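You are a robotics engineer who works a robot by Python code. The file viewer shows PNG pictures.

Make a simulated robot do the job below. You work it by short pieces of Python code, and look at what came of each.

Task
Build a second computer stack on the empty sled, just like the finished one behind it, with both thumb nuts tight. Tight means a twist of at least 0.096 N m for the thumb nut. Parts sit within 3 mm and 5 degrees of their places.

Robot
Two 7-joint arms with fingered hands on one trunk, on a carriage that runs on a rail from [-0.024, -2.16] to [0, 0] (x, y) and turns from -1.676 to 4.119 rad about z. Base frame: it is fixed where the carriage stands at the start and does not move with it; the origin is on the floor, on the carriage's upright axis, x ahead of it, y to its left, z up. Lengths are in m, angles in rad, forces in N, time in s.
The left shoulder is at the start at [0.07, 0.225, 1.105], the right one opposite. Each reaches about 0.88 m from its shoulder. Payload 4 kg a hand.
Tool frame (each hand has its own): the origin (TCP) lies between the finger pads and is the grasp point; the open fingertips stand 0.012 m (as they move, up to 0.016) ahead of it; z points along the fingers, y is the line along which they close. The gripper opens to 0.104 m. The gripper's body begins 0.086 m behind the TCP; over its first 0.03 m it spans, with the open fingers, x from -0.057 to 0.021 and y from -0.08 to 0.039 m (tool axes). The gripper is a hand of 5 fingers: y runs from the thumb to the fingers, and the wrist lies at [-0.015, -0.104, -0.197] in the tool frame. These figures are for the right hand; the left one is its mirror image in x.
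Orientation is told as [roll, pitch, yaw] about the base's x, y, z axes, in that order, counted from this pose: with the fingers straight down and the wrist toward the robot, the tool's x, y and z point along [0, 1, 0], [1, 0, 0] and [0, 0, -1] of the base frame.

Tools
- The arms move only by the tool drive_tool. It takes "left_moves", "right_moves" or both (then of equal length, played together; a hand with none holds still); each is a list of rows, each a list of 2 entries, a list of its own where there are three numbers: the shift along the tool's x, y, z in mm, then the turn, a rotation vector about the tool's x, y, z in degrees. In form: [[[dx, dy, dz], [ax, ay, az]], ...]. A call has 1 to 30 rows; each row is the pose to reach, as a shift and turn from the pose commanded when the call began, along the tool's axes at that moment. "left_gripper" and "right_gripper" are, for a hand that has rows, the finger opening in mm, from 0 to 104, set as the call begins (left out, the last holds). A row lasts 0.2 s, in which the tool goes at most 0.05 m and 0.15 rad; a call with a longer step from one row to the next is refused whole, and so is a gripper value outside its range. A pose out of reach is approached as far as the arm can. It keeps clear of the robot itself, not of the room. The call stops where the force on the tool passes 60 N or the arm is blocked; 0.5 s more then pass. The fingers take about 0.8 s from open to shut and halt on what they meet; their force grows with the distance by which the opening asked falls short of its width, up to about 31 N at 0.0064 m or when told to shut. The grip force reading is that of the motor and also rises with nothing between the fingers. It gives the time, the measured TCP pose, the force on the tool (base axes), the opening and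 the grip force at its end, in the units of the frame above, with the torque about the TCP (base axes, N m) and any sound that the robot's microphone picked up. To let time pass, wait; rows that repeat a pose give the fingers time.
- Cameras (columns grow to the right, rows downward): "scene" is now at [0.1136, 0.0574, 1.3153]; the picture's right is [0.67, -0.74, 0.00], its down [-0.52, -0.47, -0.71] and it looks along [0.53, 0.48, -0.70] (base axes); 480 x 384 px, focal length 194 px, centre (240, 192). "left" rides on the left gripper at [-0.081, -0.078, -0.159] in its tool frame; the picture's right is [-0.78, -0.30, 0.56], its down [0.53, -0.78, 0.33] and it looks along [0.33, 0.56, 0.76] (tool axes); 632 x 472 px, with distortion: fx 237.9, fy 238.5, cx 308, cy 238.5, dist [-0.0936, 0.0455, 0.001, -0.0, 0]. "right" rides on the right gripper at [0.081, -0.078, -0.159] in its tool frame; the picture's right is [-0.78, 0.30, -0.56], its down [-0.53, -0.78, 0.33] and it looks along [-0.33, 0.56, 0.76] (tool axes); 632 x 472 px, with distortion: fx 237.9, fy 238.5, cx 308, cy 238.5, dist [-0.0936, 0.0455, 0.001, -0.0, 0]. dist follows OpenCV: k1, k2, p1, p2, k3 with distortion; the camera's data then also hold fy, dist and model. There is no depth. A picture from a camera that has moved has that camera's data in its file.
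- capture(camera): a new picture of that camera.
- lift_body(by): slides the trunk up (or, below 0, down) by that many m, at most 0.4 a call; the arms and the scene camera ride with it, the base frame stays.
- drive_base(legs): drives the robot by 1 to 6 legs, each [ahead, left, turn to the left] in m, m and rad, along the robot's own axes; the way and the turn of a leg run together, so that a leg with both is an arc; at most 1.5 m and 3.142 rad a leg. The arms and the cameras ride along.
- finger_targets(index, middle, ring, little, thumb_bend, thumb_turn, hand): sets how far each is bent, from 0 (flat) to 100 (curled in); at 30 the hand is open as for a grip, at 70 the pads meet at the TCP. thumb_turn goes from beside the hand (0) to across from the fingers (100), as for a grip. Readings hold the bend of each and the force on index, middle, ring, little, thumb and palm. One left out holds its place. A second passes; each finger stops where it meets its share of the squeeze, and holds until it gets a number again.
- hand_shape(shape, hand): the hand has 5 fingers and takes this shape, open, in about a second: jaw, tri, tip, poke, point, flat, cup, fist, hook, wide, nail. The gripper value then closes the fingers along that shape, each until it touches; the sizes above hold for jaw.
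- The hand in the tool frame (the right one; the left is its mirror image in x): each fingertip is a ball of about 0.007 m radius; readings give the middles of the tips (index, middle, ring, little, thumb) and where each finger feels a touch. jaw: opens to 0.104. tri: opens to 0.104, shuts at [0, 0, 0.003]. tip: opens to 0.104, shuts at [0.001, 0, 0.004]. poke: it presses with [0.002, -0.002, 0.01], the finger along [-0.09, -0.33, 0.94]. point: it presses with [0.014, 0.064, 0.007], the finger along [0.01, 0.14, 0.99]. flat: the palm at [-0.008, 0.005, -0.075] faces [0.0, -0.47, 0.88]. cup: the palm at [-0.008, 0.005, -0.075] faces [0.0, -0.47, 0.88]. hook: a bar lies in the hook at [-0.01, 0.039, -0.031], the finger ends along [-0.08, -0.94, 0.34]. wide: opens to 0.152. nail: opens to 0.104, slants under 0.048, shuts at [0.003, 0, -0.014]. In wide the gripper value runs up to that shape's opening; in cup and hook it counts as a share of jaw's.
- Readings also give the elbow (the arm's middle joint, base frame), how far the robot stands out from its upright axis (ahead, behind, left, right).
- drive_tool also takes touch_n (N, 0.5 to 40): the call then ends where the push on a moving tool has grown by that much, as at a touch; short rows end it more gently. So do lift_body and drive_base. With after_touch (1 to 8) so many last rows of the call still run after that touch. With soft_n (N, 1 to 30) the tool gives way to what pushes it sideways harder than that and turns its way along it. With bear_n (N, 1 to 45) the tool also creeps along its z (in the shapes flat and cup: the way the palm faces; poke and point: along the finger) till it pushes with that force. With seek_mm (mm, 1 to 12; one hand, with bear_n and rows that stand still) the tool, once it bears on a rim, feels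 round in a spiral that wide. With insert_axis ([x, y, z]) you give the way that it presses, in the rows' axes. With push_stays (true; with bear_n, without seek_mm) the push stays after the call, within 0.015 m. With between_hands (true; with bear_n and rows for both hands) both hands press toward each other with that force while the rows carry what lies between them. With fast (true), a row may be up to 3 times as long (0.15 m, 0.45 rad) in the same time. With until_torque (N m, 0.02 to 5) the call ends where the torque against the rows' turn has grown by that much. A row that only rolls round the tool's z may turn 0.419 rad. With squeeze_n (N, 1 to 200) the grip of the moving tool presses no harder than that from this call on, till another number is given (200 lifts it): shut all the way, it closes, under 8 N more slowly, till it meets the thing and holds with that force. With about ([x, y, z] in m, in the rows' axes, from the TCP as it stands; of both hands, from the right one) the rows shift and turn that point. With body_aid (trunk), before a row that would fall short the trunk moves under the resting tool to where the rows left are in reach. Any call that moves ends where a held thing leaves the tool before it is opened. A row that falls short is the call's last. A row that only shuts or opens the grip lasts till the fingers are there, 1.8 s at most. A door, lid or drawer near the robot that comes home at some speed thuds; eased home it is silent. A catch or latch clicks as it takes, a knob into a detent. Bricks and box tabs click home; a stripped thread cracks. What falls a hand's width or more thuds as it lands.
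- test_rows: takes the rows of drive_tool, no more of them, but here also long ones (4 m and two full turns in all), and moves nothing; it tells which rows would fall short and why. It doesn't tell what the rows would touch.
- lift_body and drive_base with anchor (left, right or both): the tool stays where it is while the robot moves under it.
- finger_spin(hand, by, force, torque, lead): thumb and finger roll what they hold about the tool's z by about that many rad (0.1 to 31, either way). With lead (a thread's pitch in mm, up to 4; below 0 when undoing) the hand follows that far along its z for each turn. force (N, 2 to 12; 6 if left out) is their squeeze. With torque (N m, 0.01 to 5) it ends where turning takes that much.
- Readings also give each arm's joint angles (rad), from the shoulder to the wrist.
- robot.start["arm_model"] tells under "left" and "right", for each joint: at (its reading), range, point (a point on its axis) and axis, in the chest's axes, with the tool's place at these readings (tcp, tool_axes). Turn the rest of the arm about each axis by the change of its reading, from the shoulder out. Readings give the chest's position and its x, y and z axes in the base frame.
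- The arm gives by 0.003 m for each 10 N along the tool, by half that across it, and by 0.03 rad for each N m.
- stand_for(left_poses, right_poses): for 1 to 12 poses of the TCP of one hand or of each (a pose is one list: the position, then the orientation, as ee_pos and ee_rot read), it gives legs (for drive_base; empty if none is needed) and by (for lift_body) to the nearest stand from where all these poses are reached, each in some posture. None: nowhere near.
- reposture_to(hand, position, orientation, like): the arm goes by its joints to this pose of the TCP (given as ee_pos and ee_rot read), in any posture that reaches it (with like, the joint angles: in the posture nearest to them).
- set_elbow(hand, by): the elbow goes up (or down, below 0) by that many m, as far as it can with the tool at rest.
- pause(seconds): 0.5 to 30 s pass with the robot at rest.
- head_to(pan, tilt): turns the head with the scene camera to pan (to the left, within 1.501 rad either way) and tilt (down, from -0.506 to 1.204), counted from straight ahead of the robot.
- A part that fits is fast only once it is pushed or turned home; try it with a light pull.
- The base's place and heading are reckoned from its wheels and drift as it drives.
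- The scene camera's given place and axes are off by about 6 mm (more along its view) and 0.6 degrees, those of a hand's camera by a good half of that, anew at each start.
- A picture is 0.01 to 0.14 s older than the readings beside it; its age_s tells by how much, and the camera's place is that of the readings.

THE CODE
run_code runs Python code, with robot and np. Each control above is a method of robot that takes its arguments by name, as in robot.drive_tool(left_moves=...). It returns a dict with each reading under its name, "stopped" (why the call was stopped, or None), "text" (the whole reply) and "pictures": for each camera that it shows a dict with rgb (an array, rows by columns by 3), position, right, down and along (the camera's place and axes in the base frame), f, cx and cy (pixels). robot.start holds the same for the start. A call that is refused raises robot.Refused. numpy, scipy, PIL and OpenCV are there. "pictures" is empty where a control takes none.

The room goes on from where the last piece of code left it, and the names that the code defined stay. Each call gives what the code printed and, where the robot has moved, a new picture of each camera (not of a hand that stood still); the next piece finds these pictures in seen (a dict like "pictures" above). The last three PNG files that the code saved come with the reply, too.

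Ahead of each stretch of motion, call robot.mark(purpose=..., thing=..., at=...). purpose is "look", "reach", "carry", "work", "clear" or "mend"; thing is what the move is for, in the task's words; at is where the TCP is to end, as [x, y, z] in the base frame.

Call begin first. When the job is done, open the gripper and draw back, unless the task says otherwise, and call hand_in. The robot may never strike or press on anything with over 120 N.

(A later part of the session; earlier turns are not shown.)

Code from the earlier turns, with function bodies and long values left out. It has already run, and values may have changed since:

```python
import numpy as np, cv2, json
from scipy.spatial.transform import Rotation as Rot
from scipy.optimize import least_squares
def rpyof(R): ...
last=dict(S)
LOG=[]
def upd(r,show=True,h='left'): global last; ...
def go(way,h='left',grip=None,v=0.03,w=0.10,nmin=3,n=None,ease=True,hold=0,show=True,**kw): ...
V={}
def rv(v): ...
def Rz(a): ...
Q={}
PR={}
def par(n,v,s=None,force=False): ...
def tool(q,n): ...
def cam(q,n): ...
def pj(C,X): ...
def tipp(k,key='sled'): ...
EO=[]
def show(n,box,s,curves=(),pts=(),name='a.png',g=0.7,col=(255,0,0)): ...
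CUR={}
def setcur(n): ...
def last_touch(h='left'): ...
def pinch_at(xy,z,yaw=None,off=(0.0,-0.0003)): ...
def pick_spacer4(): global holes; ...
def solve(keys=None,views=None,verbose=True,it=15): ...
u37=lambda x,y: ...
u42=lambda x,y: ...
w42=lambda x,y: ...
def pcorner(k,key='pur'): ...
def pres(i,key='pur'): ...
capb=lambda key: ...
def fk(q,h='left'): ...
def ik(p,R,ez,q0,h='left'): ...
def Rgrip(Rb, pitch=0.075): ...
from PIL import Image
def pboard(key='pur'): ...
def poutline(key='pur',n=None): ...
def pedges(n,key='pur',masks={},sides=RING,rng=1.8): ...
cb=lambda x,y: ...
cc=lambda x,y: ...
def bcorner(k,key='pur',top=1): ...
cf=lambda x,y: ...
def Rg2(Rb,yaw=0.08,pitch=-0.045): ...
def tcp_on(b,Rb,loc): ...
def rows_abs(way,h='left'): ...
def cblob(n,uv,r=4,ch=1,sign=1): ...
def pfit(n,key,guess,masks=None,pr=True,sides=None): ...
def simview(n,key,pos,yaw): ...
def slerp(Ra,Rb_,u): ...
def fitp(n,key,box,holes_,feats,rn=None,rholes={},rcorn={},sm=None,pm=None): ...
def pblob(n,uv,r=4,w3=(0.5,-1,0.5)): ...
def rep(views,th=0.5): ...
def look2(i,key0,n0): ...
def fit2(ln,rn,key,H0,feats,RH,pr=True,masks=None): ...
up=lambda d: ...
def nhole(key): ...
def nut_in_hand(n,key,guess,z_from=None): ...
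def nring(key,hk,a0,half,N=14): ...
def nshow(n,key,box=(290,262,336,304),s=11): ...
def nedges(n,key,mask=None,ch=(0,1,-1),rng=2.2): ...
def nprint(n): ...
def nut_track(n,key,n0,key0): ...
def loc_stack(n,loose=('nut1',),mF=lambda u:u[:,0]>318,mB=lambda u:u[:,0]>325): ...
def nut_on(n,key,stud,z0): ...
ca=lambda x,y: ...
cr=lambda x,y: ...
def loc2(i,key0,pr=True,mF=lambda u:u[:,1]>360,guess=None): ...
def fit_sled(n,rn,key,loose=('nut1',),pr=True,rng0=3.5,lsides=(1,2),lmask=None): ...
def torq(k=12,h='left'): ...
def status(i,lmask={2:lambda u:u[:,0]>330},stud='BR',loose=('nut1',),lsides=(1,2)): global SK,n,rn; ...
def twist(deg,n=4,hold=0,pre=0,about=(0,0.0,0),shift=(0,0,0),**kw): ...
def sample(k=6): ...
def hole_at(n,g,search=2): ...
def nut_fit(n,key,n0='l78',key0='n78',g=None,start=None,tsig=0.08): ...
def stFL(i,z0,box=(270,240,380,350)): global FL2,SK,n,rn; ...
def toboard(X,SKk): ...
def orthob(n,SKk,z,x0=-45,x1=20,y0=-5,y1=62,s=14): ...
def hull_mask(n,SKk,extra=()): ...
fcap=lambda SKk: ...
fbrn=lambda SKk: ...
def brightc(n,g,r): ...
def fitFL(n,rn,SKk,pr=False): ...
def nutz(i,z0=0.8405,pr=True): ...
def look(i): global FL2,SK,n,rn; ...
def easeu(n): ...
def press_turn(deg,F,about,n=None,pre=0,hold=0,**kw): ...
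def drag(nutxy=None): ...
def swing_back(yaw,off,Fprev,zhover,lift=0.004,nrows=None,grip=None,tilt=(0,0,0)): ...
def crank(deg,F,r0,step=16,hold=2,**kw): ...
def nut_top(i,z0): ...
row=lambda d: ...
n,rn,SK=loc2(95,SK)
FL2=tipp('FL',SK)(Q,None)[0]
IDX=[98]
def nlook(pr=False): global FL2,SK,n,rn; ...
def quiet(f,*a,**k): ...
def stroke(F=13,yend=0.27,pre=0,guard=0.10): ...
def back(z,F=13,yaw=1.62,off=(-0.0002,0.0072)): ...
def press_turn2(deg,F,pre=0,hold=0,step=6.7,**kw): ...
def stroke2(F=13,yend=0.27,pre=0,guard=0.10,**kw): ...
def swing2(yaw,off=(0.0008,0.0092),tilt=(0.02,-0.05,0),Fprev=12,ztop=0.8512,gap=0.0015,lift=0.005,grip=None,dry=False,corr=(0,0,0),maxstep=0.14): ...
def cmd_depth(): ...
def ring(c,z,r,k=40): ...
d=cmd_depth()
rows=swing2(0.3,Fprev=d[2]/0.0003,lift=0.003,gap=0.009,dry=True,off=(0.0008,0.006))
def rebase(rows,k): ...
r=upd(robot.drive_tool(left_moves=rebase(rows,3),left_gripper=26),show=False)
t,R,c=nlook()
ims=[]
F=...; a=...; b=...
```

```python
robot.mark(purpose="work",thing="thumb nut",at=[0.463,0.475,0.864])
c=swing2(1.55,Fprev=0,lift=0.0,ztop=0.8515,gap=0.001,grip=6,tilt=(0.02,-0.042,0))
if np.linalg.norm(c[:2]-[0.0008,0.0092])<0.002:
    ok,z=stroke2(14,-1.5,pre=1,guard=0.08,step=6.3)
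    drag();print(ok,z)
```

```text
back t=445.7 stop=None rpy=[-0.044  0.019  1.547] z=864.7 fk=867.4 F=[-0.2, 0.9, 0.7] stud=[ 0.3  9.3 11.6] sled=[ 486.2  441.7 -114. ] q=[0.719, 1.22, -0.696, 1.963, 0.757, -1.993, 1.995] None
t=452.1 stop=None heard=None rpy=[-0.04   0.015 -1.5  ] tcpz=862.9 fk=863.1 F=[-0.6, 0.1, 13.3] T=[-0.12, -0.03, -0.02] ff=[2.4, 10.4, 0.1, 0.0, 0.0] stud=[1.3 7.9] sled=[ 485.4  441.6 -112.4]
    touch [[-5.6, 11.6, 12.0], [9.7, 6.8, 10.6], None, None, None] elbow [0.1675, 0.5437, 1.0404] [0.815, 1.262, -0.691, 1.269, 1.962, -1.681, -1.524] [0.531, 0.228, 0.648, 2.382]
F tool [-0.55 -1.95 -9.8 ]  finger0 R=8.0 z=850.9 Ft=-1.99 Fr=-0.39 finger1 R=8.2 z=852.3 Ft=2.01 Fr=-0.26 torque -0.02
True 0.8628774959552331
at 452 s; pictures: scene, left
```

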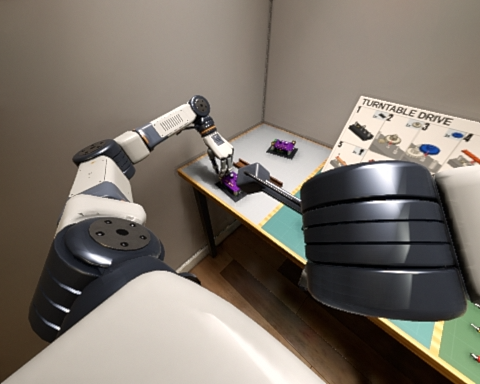

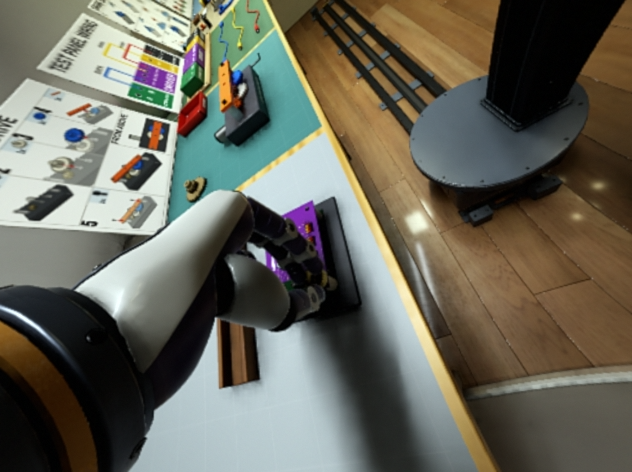

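```python
d=cmd_depth();print(d*1000)
robot.mark(purpose="work",thing="thumb nut",at=[0.463,0.475,0.863])
c=swing2(1.48,Fprev=d[2]/0.0003,lift=0.0035,ztop=0.8510,gap=0.001,tilt=(0.02,-0.030,0),off=(0.001,0.0092))
if np.linalg.norm(c[:2]-[0.0008,0.0092])<0.002:
    ok,z=stroke2(15,-1.5,pre=1,guard=0.08,step=6.2)
    drag();print(ok,z)
```

```text
[-1.6989 -1.9634  7.2306]
back t=458.0 stop=None rpy=[-0.026  0.016  1.48 ] z=862.7 fk=864.7 F=[-0.2, 0.9, 1.0] stud=[ 1.5  7.8 11.6] sled=[ 485.3  441.5 -113.5] q=[0.621, 1.19, -0.572, 1.967, 0.7, -1.995, 1.883] [[-0.0051, 0.0115, 0.012], None, None, None, None]
t=464.4 stop=None heard=None rpy=[-0.024  0.007 -1.497] tcpz=862.5 fk=862.9 F=[1.5, 1.6, 14.5] T=[-0.11, -0.07, 0.01] ff=[6.7, 8.1, 0.0, 0.0, 0.1] stud=[1.7 7.2] sled=[ 485.4  441.9 -114. ]
    touch [[-5.0, 12.1, 11.9], [9.6, 8.4, 12.3], None, None, None] elbow [0.1613, 0.5484, 1.0321] [0.745, 1.257, -0.597, 1.285, 1.944, -1.686, -1.522] [0.529, 0.228, 0.649, 2.382]
F tool [-0.38 -1.87 -9.82]  finger0 R=8.4 z=850.6 Ft=-1.75 Fr=-0.77 finger1 R=7.8 z=850.2 Ft=1.80 Fr=-0.64 torque 0.01
True 0.862458590893541
at 464 s; pictures: scene
```

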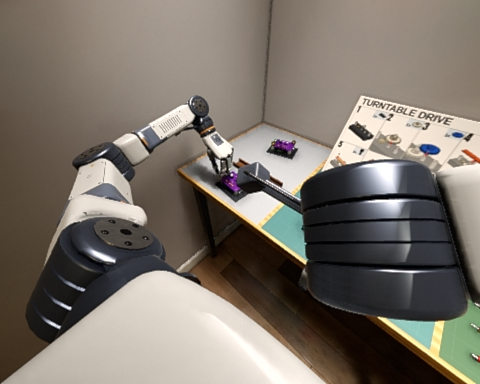

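```python
d=cmd_depth();print(d*1000)
robot.mark(purpose="work",thing="thumb nut",at=[0.463,0.475,0.862])
c=swing2(1.42,Fprev=d[2]/0.0003,lift=0.0035,ztop=0.8505,gap=0.0012,tilt=(0.02,-0.030,0),off=(0.001,0.0095))
if np.linalg.norm(c[:2]-[0.001,0.0092])<0.002:
    ok,z=stroke2(16,-1.55,pre=1,guard=0.08,step=6.2)
    print(ok,z)
```

```text
[-0.6102  0.0876  8.0542]
back t=470.2 stop=None rpy=[-0.02   0.011  1.415] z=862.8 fk=864.4 F=[-0.1, 0.0, -0.2] stud=[ 1.8  9.5 11.7] sled=[ 485.2  441.3 -115. ] q=[0.553, 1.176, -0.494, 1.99, 0.663, -1.983, 1.808] None
t=476.6 stop=None heard=None rpy=[-0.006 -0.    -1.546] tcpz=863.2 fk=863.1 F=[0.2, 0.1, 18.7] T=[-0.2, -0.02, 0.02] ff=[13.7, 5.0, 0.0, 0.0, 0.0] stud=[2.  8.5] sled=[ 485.7  441.4 -112.2]
    touch [[-5.9, 13.5, 12.2], [10.2, 7.3, 12.3], None, None, None] elbow [0.162, 0.5429, 1.0307] [0.73, 1.237, -0.56, 1.269, 1.927, -1.719, -1.573] [0.526, 0.228, 0.65, 2.382]
True 0.8631687324299289
at 477 s; pictures: scene
```

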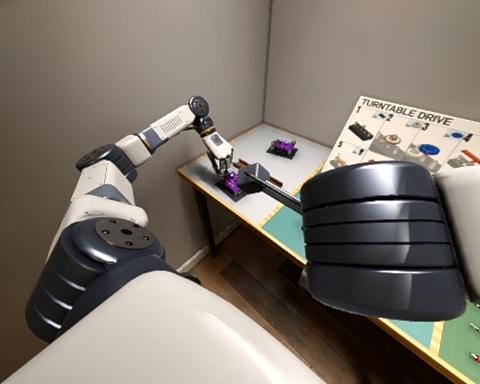

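```python
o=sample(4)
show(n,(295,250,355,310),12,name='a.png',g=0.5)
```

```text
477.3 [-0.17, -0.02, 0.02] [-0.25, -0.66, 16.85] [11.9, 4.8, 0.0, 0.1, 0.0, 0.0] 0.0 -1.547 None
477.8 [-0.17, 0.05, 0.04] [-0.43, -0.03, 16.97] [13.4, 3.2, 0.0, 0.0, 0.0, 0.0] 0.1 -1.546 None
478.3 [-0.26, 0.06, 0.01] [-1.13, -0.63, 16.29] [15.7, 2.1, 0.1, 0.0, 0.0, 0.1] 0.0 -1.546 None
478.8 [-0.24, 0.02, 0.04] [-1.88, -0.97, 17.98] [12.0, 6.3, 0.1, 0.1, 0.0, 0.0] 0.0 -1.548 None
mean torque 0.027 sd 0.013
at 479 s; pictures: scene, a.png
```

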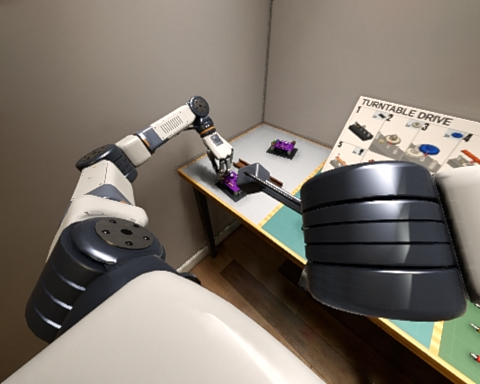

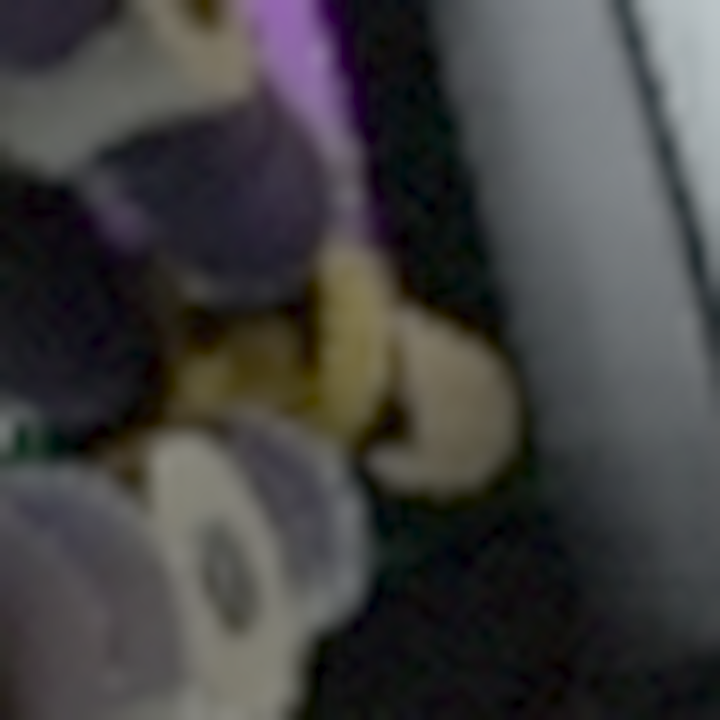

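```python
t,R,c=nlook()
d=cmd_depth();print(d*1000)
robot.mark(purpose="look",thing="thumb nut",at=[0.460,0.482,0.872])
rows=swing2(0.3,Fprev=d[2]/0.0003,lift=0.003,ztop=0.8512,gap=0.009,dry=True,off=(0.0008,0.006),tilt=(0.02,-0.04,0))
r=upd(robot.drive_tool(left_moves=rows[:3]),show=False);print(r['left_contact_force'],r['left_ee_pos'])
r=upd(robot.drive_tool(left_moves=rebase(rows,3),left_gripper=26),show=False);print(r['left_contact_force'],r['left_ee_pos'],r['left_ee_rot'])
t,R,c=nlook();print(t,rpyof(R),c,Q[SK]);i1=IDX[0]-1
nut_top(i1,0.851);nut_top(107,0.851)
ims=[]
for i in (107,i1):
    F=tipp('FL',f's{i}')(Q,None)[0]
    u=pj(cam(Q,f'l{i}'),np.array([np.r_[F[:2],0.8515]]))[0]
    box=(u[0]-22,u[1]-45,u[0]+48,u[1]+20)
    ims.append(show(f'l{i}',box,12,pts=[[np.r_[F[:2],0.8529],np.r_[F[:2],0.8499]]],name=None,g=0.6))
Image.fromarray(np.hstack(ims)).save('a.png')
```

```text
[-0.4668 -1.6548 10.0908]
[-0.7, -0.3, 1.2] [0.4629, 0.4927, 0.8664]
[0.4, -0.2, 0.0] [0.4602, 0.4832, 0.871] [-0.027, 0.029, 0.296]
[0.4598 0.4834 0.8702] [-0.027   0.0282  0.2964] [0.0004 0.0055 0.0261] [ 0.4856  0.442  -0.1134]
115 nut top 850.8 res [ 0.03 -0.09] tcp [459.8 483.4 870.2] stud in tool [ 0.4  5.5 26.1]
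107 nut top 851.2 res [ 0.01 -0.03] tcp [460.5 482.2 871.3] stud in tool [ 1.7  4.3 27.3]
at 484 s; pictures: scene, left, a.png
```

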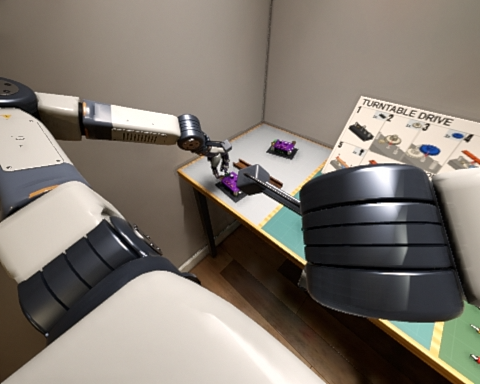

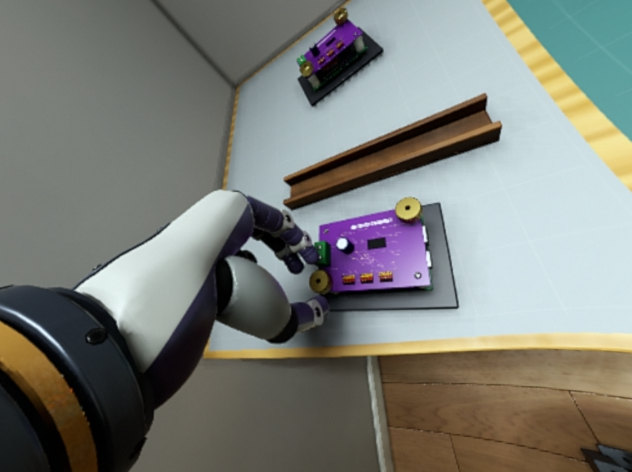

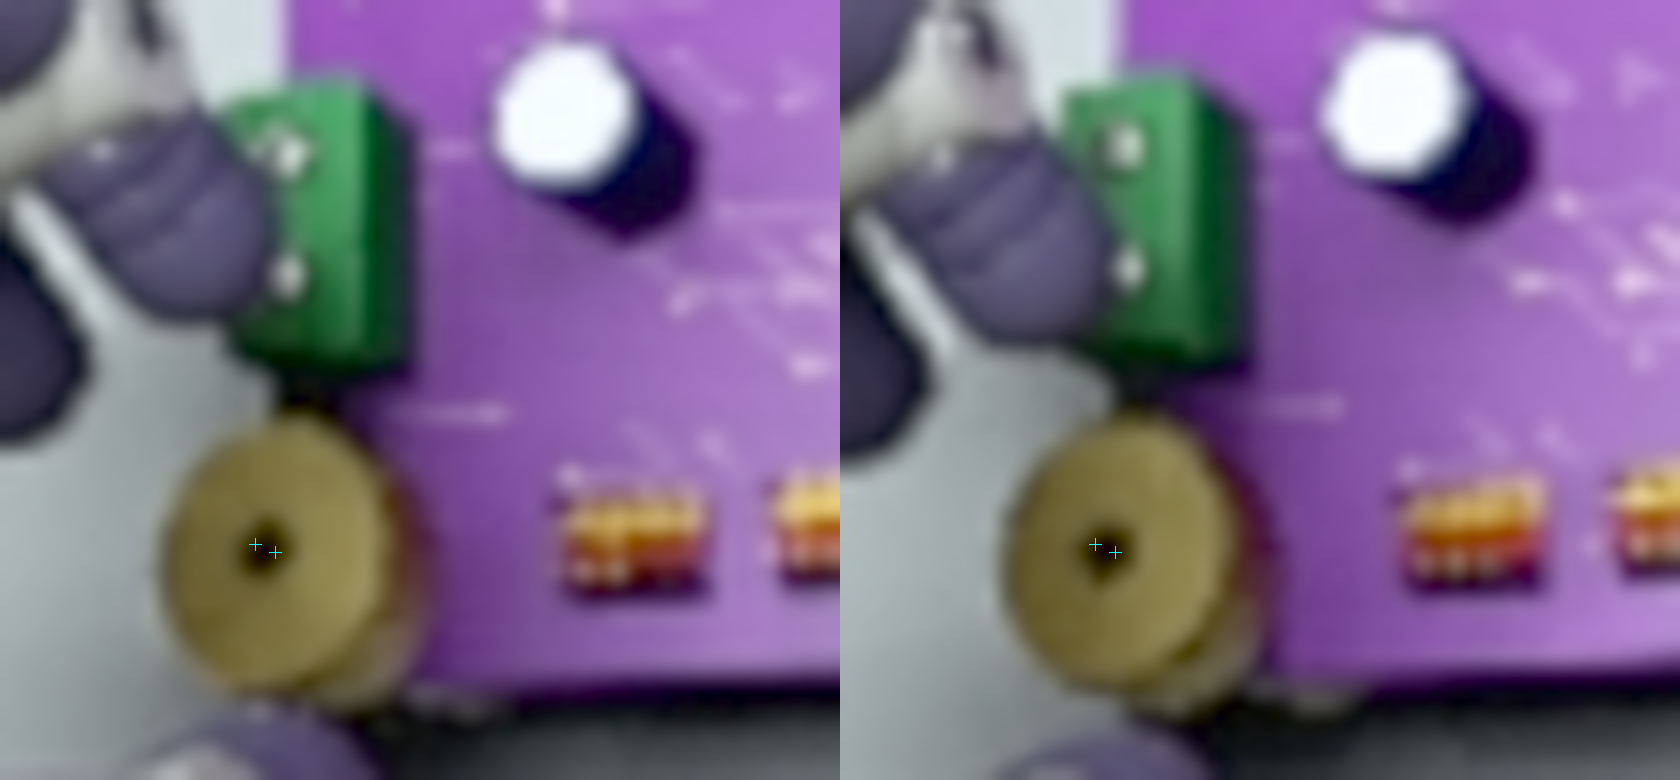

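```python
from scipy.ndimage import map_coordinates,gaussian_filter
def samp(i,XY,z,d=(0,0,0),dz=0):
    s=Q[f's{i}'];P=np.c_[XY/1000,0*XY[:,0]]
    P=(P-[-.026,.04,0])@Rz(d[2]).T+[-.026+d[0]/1000,.04+d[1]/1000,0]
    P=P@Rz(s[2]).T+[s[0],s[1],z+dz]
    uv=pj(cam(Q,f'l{i}'),P);im=IMG[i]
    return np.stack([map_coordinates(im[...,c],[uv[:,1],uv[:,0]],order=3,mode='nearest') for c in range(3)],1)
IMG={i:gaussian_filter(V[f'l{i}']['f32'].astype(float),(0.6,0.6,0)) for i in (85,87,107,115)}
def grid(x0,x1,y0,y1,s=0.5):
    X,Y=np.meshgrid(np.arange(x0,x1,s),np.arange(y0,y1,s));return np.c_[X.ravel(),Y.ravel()]
def disc(c,r,s=0.4):
    G=grid(c[0]-r,c[0]+r,c[1]-r,c[1]+r,s);return G[np.hypot(*(G-c).T)<r]
def reg(a,b,XY,z):
    A=samp(a,XY,z)
    def f(p):
        B=samp(b,XY,z,(p[0],p[1],0));return ((B*p[2]+p[3])-A).ravel()
    o=least_squares(f,[0,0,1,0],diff_step=None,x_scale=[1,1,.1,10],loss='soft_l1',f_scale=8);return o.x[:2].round(2)
for nm,XY,z in [('FL hole',disc(np.array([-26,40]),5),0.851),('FL nut',disc(np.array([-26,40]),11.5),0.851),('cap',disc(np.array([3.7,16.2]),7),0.8523),('block',grid(-12,12,32,41),0.8493),('hdr1',grid(-31,-18,8,22),0.8403),('hdr2',grid(-31,-18,-8,8),0.8403),('chip',grid(-3,12,-20,0),0.8385),('BR nut',disc(np.array([26,-40]),11.5),0.85),('BL',disc(np.array([-26,-40]),5),0.839),('FR',disc(np.array([26,40]),5),0.839)]:
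    print(nm,reg(107,115,XY,z))
for i in (107,115):
    C=cam(Q,f'l{i}');print(toboard(C[0] if not isinstance(C,dict) else C['p'],f's{i}'))
```

```text
FL hole [-0.11 -0.13]
FL nut [ 0.24 -0.12]
cap [0.24 0.28]
block [0.34 0.21]
hdr1 [ 0.22 -0.02]
hdr2 [0.31 0.14]
chip [0.24 0.07]
BR nut [ 0.11 -0.07]
BL [-0.07  0.13]
FR [0.39 0.32]
[-67.3882 -59.8236 194.1781]
[-67.2506 -61.8746 191.966 ]
at 484 s; pictures: none, as the robot has not moved
```

```python
robot.mark(purpose="work",thing="thumb nut",at=[0.463,0.475,0.863])
c=swing2(1.40,Fprev=0,lift=0.0,ztop=0.8507,gap=0.001,grip=6,tilt=(0.02,-0.034,0),off=(0.001,0.0098))
if np.linalg.norm(c[:2]-[0.001,0.0095])<0.002:
    ok,z=stroke2(18,-1.55,pre=1,guard=0.055,step=6.2)
    print(ok,z)
```

```text
back t=487.0 stop=None rpy=[-0.036  0.017  1.403] z=863.8 fk=865.9 F=[-0.5, -0.4, -0.3] stud=[ 0.8  9.6 11.6] sled=[ 485.8  442.3 -111.8] q=[0.508, 1.173, -0.431, 2.005, 0.656, -1.979, 1.785] None
t=493.3 stop=None heard=None rpy=[-0.031  0.005 -1.547] tcpz=862.5 fk=863.4 F=[-1.4, 1.6, 19.2] T=[-0.22, 0.06, 0.02] ff=[14.2, 5.0, 0.0, 0.1, 0.0] stud=[1.  9.1] sled=[ 485.8  442.3 -113.5]
    touch [[-5.6, 12.0, 11.6], [9.9, 8.7, 12.1], None, None, None] elbow [0.1695, 0.5373, 1.0222] [0.742, 1.201, -0.527, 1.241, 1.883, -1.773, -1.553] [0.53, 0.228, 0.65, 2.382]
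True 0.862491993528946
at 493 s; pictures: scene, left
```

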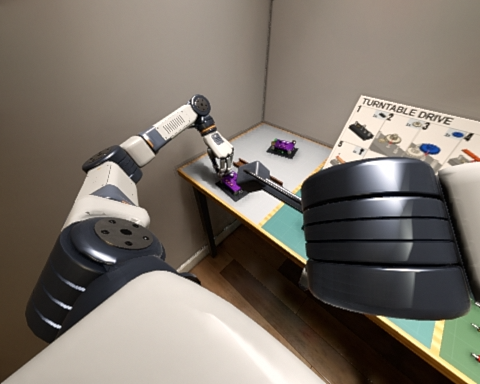

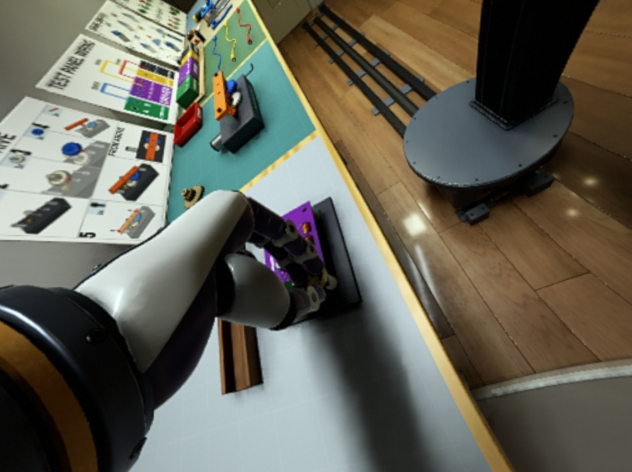

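```python
ztop=0.8503
def cycle(F=18,guard=0.055,tilt=(0.02,-0.040,0),y0=1.38,y1=-1.6):
    d=cmd_depth()
    robot.mark(purpose="work",thing="thumb nut",at=[0.463,0.475,0.862])
    c=swing2(y0,Fprev=d[2]/0.0003,lift=0.003,ztop=ztop,gap=0.0012,tilt=tilt,off=(0.0012,0.0098))
    if np.linalg.norm(c[:2]-[0.0012,0.0098])>0.002: print('off');return False
    ok,z=stroke2(F,y1,pre=1,guard=guard,step=6.2)
    return ok
for k in range(2):
    if not cycle(): break
    ztop-=0.0002
```

```text
back t=499.1 stop=None rpy=[-0.035  0.009  1.376] z=862.7 fk=864.7 F=[1.1, -0.5, -0.3] stud=[ 2.3  9.4 11.6] sled=[ 485.9  441.3 -114.6] q=[-0.71, 2.03, 0.332, 2.007, 1.134, -1.361, 2.239] None
t=505.1 stop=stopped in row 24 (left hand): the torque grew by the amount asked; the commanded pose is now the measured one heard=None rpy=[-0.019  0.009 -1.003] tcpz=862.5 fk=862.3 F=[-4.9, 0.1, 7.2] T=[-0.13, -0.08, -0.01] ff=[3.1, 4.4, 0.0, 0.0, 0.1] stud=[ 2.9 12.2] sled=[ 486.   441.3 -116.5]
    touch [[-4.7, 10.9, 12.3], [8.7, 42.6, 9.9], None, None, None] elbow [0.0995, 0.5625, 1.083] [0.36, 1.489, -0.433, 1.515, 2.084, -1.208, -1.148] [0.524, 0.228, 0.647, 2.381]
at 505 s; pictures: scene, left
```

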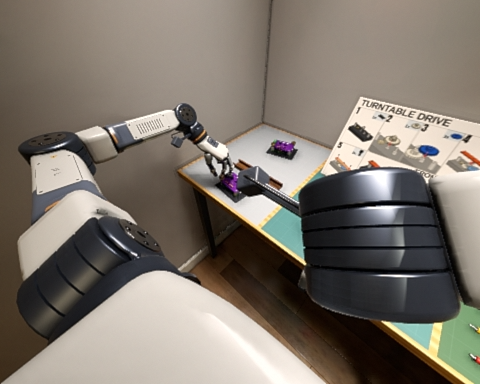

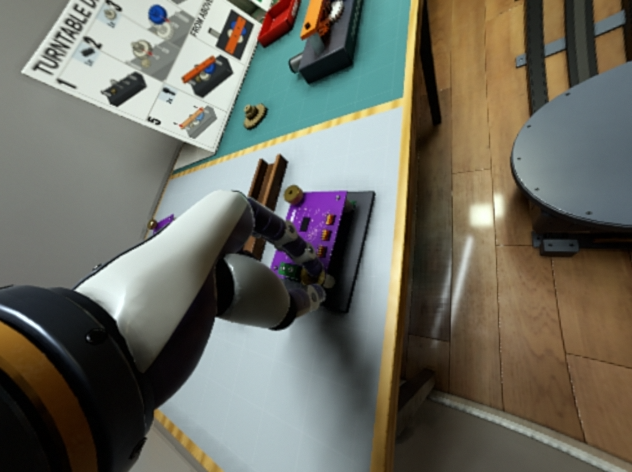

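```python
print(last['text'])
print(LOG[-2]['text'])
t,R=tool(Q,n)
tp=t+np.array(last['left_fingertips'])@R.T
print(toboard(tp,SK).round(1))
for x in last_touch():
    if x is not None: print('touch board',toboard(t+R@np.array(x),SK).round(1))
show(n,(230,180,380,330),7,name='a.png',g=0.6,pts=[tp[[0,1,4]]])
```

```text
time_s: 505.1
left_ee_pos: [0.456, 0.4915, 0.8623]
left_ee_rot: [-0.019, 0.01, -1.005]
left_contact_force: [-4.9, 0.1, 7.2]
left_torque: [-0.13, -0.08, -0.01]
left_finger_gap: 0.0071
left_grip_force: 0.0
left_shape: tri
left_bend: [68.0, 46.0, 95.0, 96.0, 68.0, 100.0]
left_finger forces: [3.1, 4.4, 0.0, 0.0, 0.1, 0.0]
left_fingertips: [[-0.0083, 0.0087, 0.0038], [0.0081, 0.0351, 0.0094], [0.0249, -0.0067, -0.056], [0.036, -0.0079, -0.0615], [-0.0008, -0.0116, 0.0035]]
left_touch: [[-0.0047, 0.0109, 0.0123], [0.0087, 0.0426, 0.0099], -, -, -]
left_joint angles: [0.36, 1.489, -0.433, 1.515, 2.084, -1.208, -1.148]
left_elbow: [0.0995, 0.5625, 1.083]
right_ee_pos: [0.3063, 0.0606, 1.0208]
right_ee_rot: [0.001, -0.001, 0.002]
right_contact_force: [-0.1, 0.1, -0.2]
right_torque: [-0.01, 0.02, -0.01]
right_finger_gap: 0.1034
right_grip_force: 0.1
right_shape: jaw
right_bend: [30.0, 30.0, 30.0, 30.0, 30.0, 97.0]
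right_finger forces: [0.1, 0.0, 0.0, 0.0, 0.1, 0.0]
right_fingertips: [[0.0062, 0.0572, 0.0026], [-0.0111, 0.0588, 0.0037], [-0.028, 0.059, -0.0001], [-0.0422, 0.0566, -0.0191], [-0.0001, -0.0594, 0.0028]]
right_joint angles: [2.213, 0.056, -1.553, 2.257, 1.578, -1.585, 2.201]
right_elbow: [0.3453, -0.2243, 1.3161]
left joints allow a turn about the tool's z of: [2.094, -0.873]
trunk travel left (down, up): [-0.608, 0.332]
robot x, y, heading: [-0.0007, -0.0004, 0.002]
stands out: [0.524, 0.228, 0.647, 2.381]
chest position: [-0.001, -0.0003, 1.1123]
chest axes: [[1.0, -0.0006, 0.0007], [0.0006, 1.0, 0.0006], [-0.0007, -0.0006, 1.0]]
head pan, tilt: [0.737, 0.78]
stopped in row 24 (left hand): the torque grew by the amount asked; the commanded pose is now the measured one
time_s: 499.1
left_ee_pos: [0.4647, 0.4744, 0.8647]
left_ee_rot: [-0.036, 0.012, 1.376]
left_contact_force: [1.1, -0.5, -0.3]
left_torque: [-0.01, -0.03, -0.01]
left_finger_gap: 0.0058
left_grip_force: 0.1
left_shape: tri
left_bend: [68.0, 67.0, 95.0, 96.0, 68.0, 100.0]
left_finger forces: [0.0, 0.0, 0.0, 0.1, 0.0, 0.0]
left_fingertips: [[-0.0094, 0.0102, 0.0042], [0.009, 0.0102, 0.0041], [0.0249, -0.0067, -0.056], [0.036, -0.0079, -0.0615], [-0.0008, -0.0116, 0.0035]]
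left_joint angles: [-0.71, 2.03, 0.332, 2.007, 1.134, -1.361, 2.239]
left_elbow: [0.1878, 0.5266, 1.2205]
right_ee_pos: [0.3068, 0.0607, 1.0205]
right_ee_rot: [0.001, -0.001, 0.002]
right_contact_force: [-0.3, 0.0, -0.8]
right_torque: [-0.03, -0.01, 0.01]
right_finger_gap: 0.1034
right_grip_force: 0.1
right_shape: jaw
right_bend: [30.0, 30.0, 30.0, 30.0, 30.0, 97.0]
right_finger forces: [0.0, 0.0, 0.0, 0.0, 0.0, 0.1]
right_fingertips: [[0.0062, 0.0572, 0.0026], [-0.0111, 0.0588, 0.0037], [-0.028, 0.059, -0.0001], [-0.0422, 0.0566, -0.0191], [-0.0001, -0.0594, 0.0028]]
right_joint angles: [2.213, 0.056, -1.553, 2.258, 1.578, -1.585, 2.203]
right_elbow: [0.3427, -0.2255, 1.3198]
left joints allow a turn about the tool's z of: [1.396, -1.745]
trunk travel left (down, up): [-0.604, 0.336]
robot x, y, heading: [-0.0007, -0.0003, 0.002]
stands out: [0.493, 0.228, 0.606, 2.382]
chest position: [0.0002, -0.0019, 1.1126]
chest axes: [[1.0, 0.0, 0.0], [0.0, 1.0, 0.0], [0.0, 0.0, 1.0]]
head pan, tilt: [0.737, 0.78]
[[-36.6  35.6  21.8]
 [ -7.3  25.5  15.7]
 [-19.4  68.8  81.1]
 [-11.4  76.8  86.4]
 [-43.6  56.1  22.2]]
touch board [-32.6  36.1  13.2]
touch board [-2.1 20.  15.1]
at 505 s; pictures: a.png
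```

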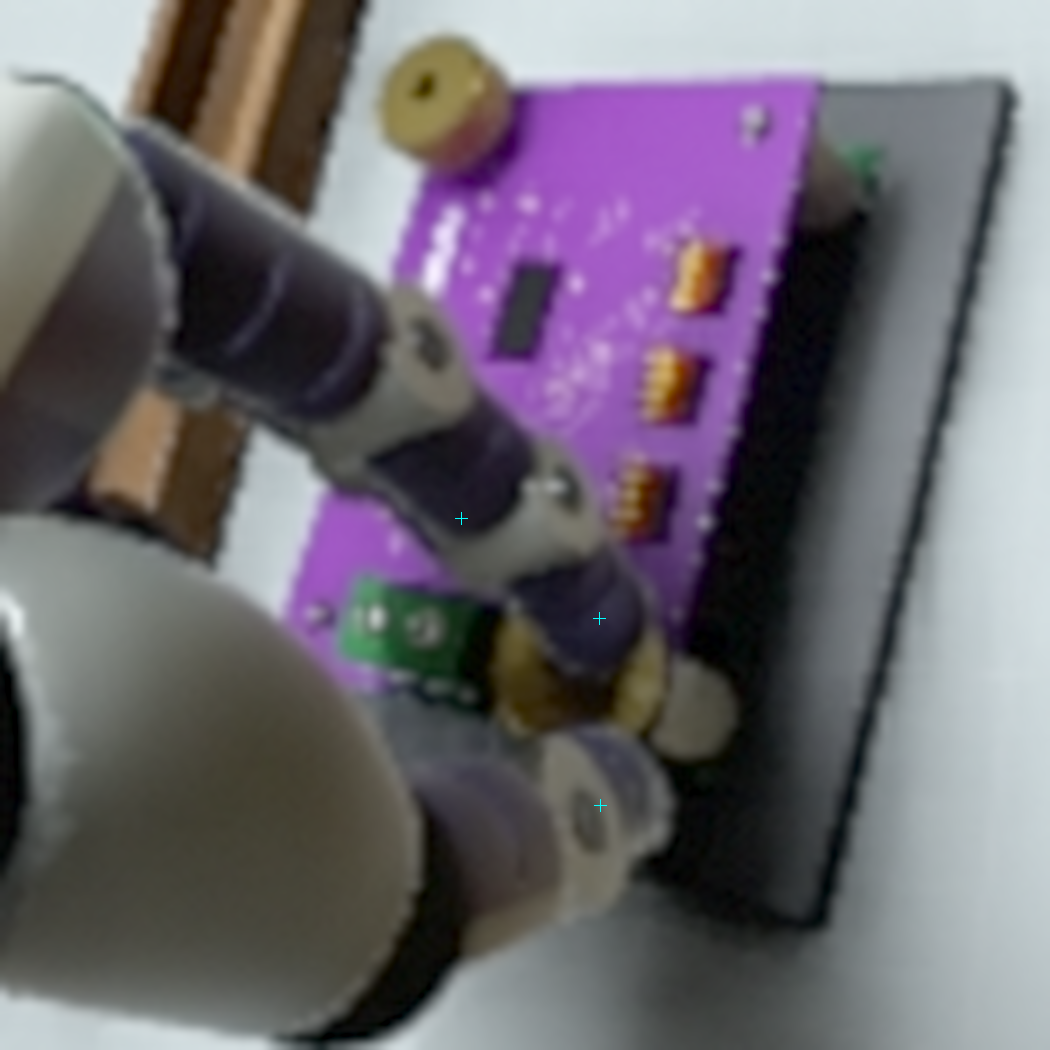

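```python
a=show(rn,(0,0,130,130),7,name=None,g=0.7,pts=[tp[[1]]])
b=show('r117',(0,0,130,130),7,name=None,g=0.7)
Image.fromarray(np.hstack([a,b])).save('a.png')
sc=robot.capture(camera='scene')['pictures']['scene']['rgb']
Image.fromarray(sc[135:205,185:265]).resize((960,840),Image.LANCZOS).save('b.png')
```

```text
at 505 s; pictures: a.png, b.png
```

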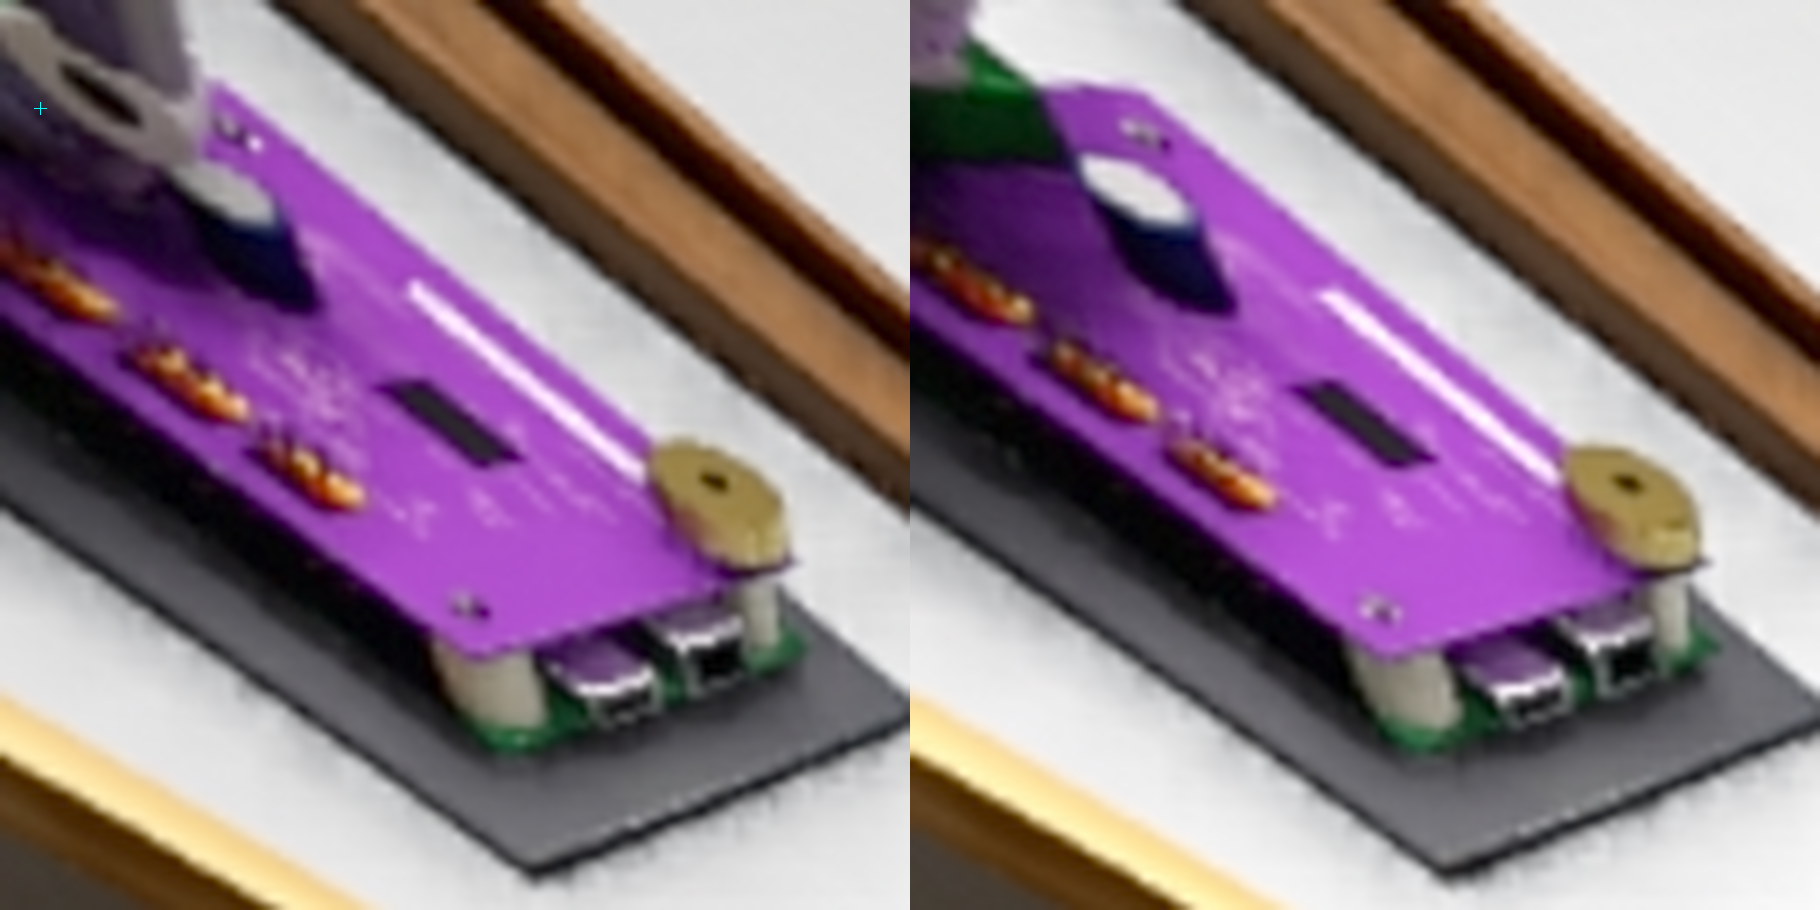

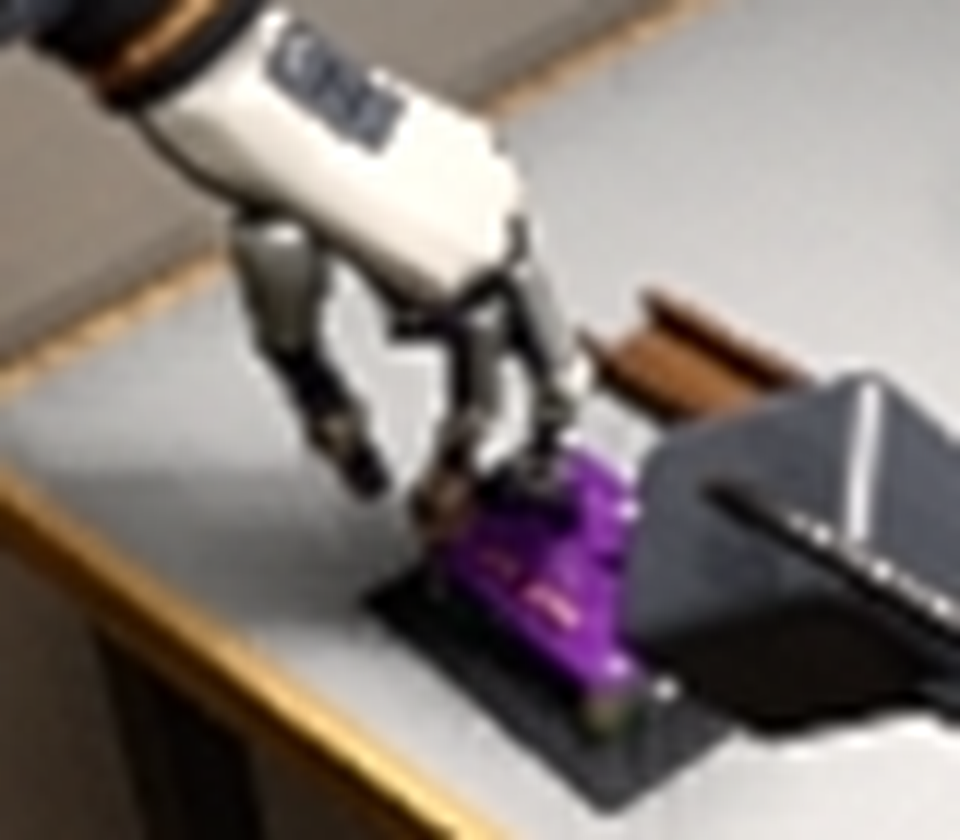

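```python
robot.mark(purpose="mend",thing="thumb nut",at=[0.460,0.482,0.873])
setcur(n);t,R=tool(Q,n)
r=go([(t+[0,0,0.011],R)],n=3,ease=False)
print(r['left_bend'],r['left_fingertips'],r.get('left_touch'))
p1,R1=pinch_at(FL2[:2],0.8712,0.3,off=(0.0008,0.006));R1=R1@rv([0.02,-0.03,0])
CUR['left']=(last['time_s'],t+[0,0,0.011],R)
r=go([(p1,R1)],grip=26,squeeze_n=200,n=14)
print(r['left_bend'],r['left_fingertips'],r['left_joint angles'])
t,R,c=nlook();print(t,rpyof(R),c,Q[SK]);i2=IDX[0]-1
nut_top(i2,0.851)
IMG[i2]=gaussian_filter(V[f'l{i2}']['f32'].astype(float),(0.6,0.6,0))
REG=[('FL hole',disc(np.array([-26,40]),5),0.851),('FL nut',disc(np.array([-26,40]),11.5),0.851),('cap',disc(np.array([3.7,16.2]),7),0.8523),('block',grid(-12,12,32,41),0.8493),('hdr1',grid(-31,-18,8,22),0.8403),('hdr2',grid(-31,-18,-8,8),0.8403),('chip',grid(-3,12,-20,0),0.8385),('BR nut',disc(np.array([26,-40]),11.5),0.85)]
for nm,XY,z in REG: print(nm,reg(107,i2,XY,z),reg(115,i2,XY,z))
show(n,(285,230,385,320),8,name='a.png',g=0.6)
```

```text
t 506.2 stopped None
   ee_pos [0.4571, 0.4936, 0.8696];   ee_rot [-0.023, 0.011, -1.003];   contact_force [0.3, -0.2, -0.4];   torque [-0.05, 0.02, 0.0];   finger_gap 0.0048;   grip_force 0.1;   finger forces [0.1, 0.0, 0.0, 0.0, 0.0, 0.0];   elbow [0.0976, 0.563, 1.086];
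   extra {"left joints allow a turn about the tool's z of": [2.094, -0.873]}
[68.0, 70.0, 95.0, 96.0, 68.0, 100.0] [[-0.0095, 0.0099, 0.0033], [0.0086, 0.008, 0.0028], [0.0249, -0.0067, -0.056], [0.036, -0.0079, -0.0615], [-0.0008, -0.0116, 0.0035]] None
t 509.3 stopped None
   ee_pos [0.4604, 0.4816, 0.8688];   ee_rot [-0.028, 0.027, 0.3];   contact_force [0.2, -0.8, 0.3];   torque [0.01, -0.03, -0.01];   finger_gap 0.0254;   grip_force 0.1;   finger forces [0.0, 0.0, 0.0, 0.0, 0.1, 0.0];   elbow [0.098, 0.5366, 1.244];
   extra {"left joints allow a turn about the tool's z of": [0.175, -2.967]}
[60.0, 60.0, 95.0, 96.0, 61.0, 100.0] [[-0.0089, 0.0199, 0.0037], [0.0085, 0.0203, 0.0031], [0.0249, -0.0067, -0.056], [0.036, -0.0079, -0.0615], [0.0001, -0.0201, 0.0037]] [-0.084, 1.99, -0.386, 2.028, 1.121, -0.548, 1.136]
[0.46   0.4808 0.8679] [-0.0279  0.0277  0.2999] [0.0032 0.0024 0.0239] [ 0.4824  0.4413 -0.1062]
120 nut top 854.4 res [ 0.17 -0.84] tcp [460.  480.8 867.9] stud in tool [ 3.2  2.4 23.9]
FL hole [0.12 4.08] [0.26 4.17]
FL nut [0.46 3.3 ] [0.12 3.48]
cap [0.44 4.48] [0.19 4.21]
block [0.89 4.71] [0.51 4.46]
hdr1 [0.24 4.31] [0.02 4.31]
hdr2 [0.29 4.68] [-0.04  4.53]
chip [0.35 4.38] [0.12 4.26]
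BR nut [0.3  4.24] [0.18 4.27]
at 509 s; pictures: scene, left, a.png
```

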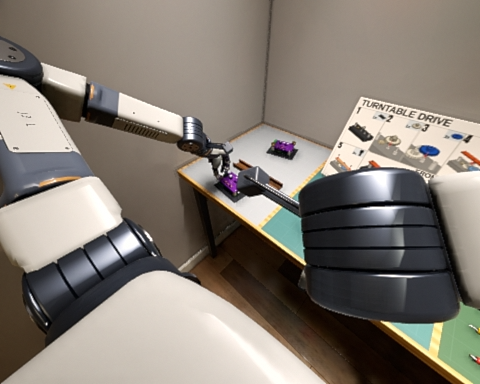

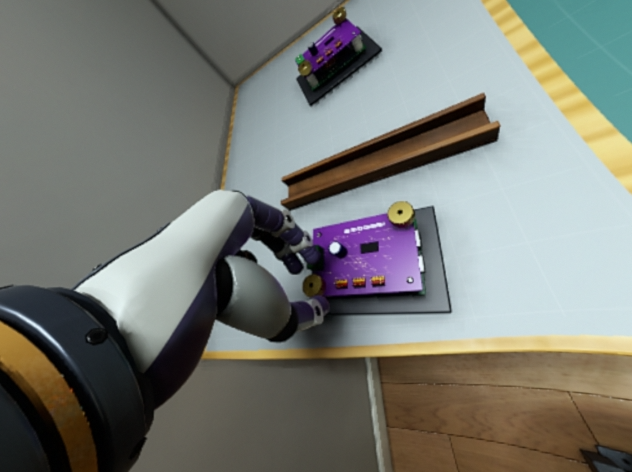

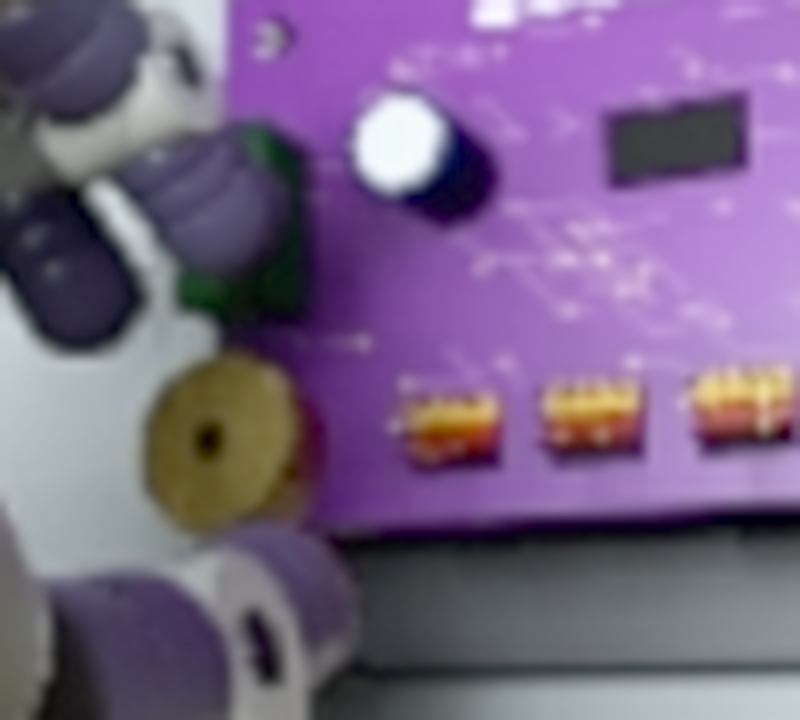

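```python
g=Q[SK].copy();g[:2]+=(Rz(g[2])@np.array([0.0003,0.0044,0]))[:2]
for it in range(2):
    par(SK,g,[.01,.01,.2],force=True);fitFL(n,rn,SK,pr=(it==1));g=Q[SK].copy()
FL2=tipp('FL',SK)(Q,None)[0];t,R=tool(Q,n);print(t,FL2,(FL2-t)@R)
nut_top(i2,0.851)
for nm,XY,z in REG: print(nm,reg(107,i2,XY,z),reg(115,i2,XY,z))
print('sled from start',(Q[SK]-[0.4819,0.4604,-0.027]))
a=show(rn,(0,0,150,140),6,name=None,g=0.7)
b=show('r119',(0,0,150,140),6,name=None,g=0.7)
Image.fromarray(np.hstack([a,b])).save('a.png')
```

```text
s120 [ 482.9  445.9 -107.4] view [-0.3  0.4 -0.6  0.1 -0.3  0.4]
s120 [ 482.9  445.9 -107.4] view [-0.3  0.4 -0.6  0.1 -0.3  0.4]
l120 sFLFR 16 0.01 0.13 | l120 sFRBR 20 -0.02 0.1 | l120 sBRBL 1 0.3 0.0 | r120 sFLFR 11 -0.01 0.07 | r120 sFRBR 20 0.0 0.11 | r120 sBRBL 3 -0.04 0.05 | 
l120 brn [-0.12 -0.45] | l120 cap [1.11 1.39] | 
[0.46   0.4811 0.8676] [0.4615 0.4883 0.8439] [0.0071 0.0042 0.0234]
120 nut top 850.7 res [-0.01  0.01] tcp [460.  481.1 867.6] stud in tool [ 7.1  4.2 23.4]
FL hole [-0.04 -0.41] [ 0.1  -0.32]
FL nut [ 0.31 -1.18] [-0.03 -1.01]
cap [0.27 0.09] [ 0.02 -0.18]
block [0.68 0.29] [0.31 0.05]
hdr1 [ 0.13 -0.12] [-0.08 -0.12]
hdr2 [0.22 0.28] [-0.12  0.13]
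chip [0.25 0.05] [ 0.01 -0.07]
BR nut [ 0.21 -0.01] [0.08 0.02]
sled from start [ 0.001  -0.0145 -0.0804]
at 509 s; pictures: a.png
```

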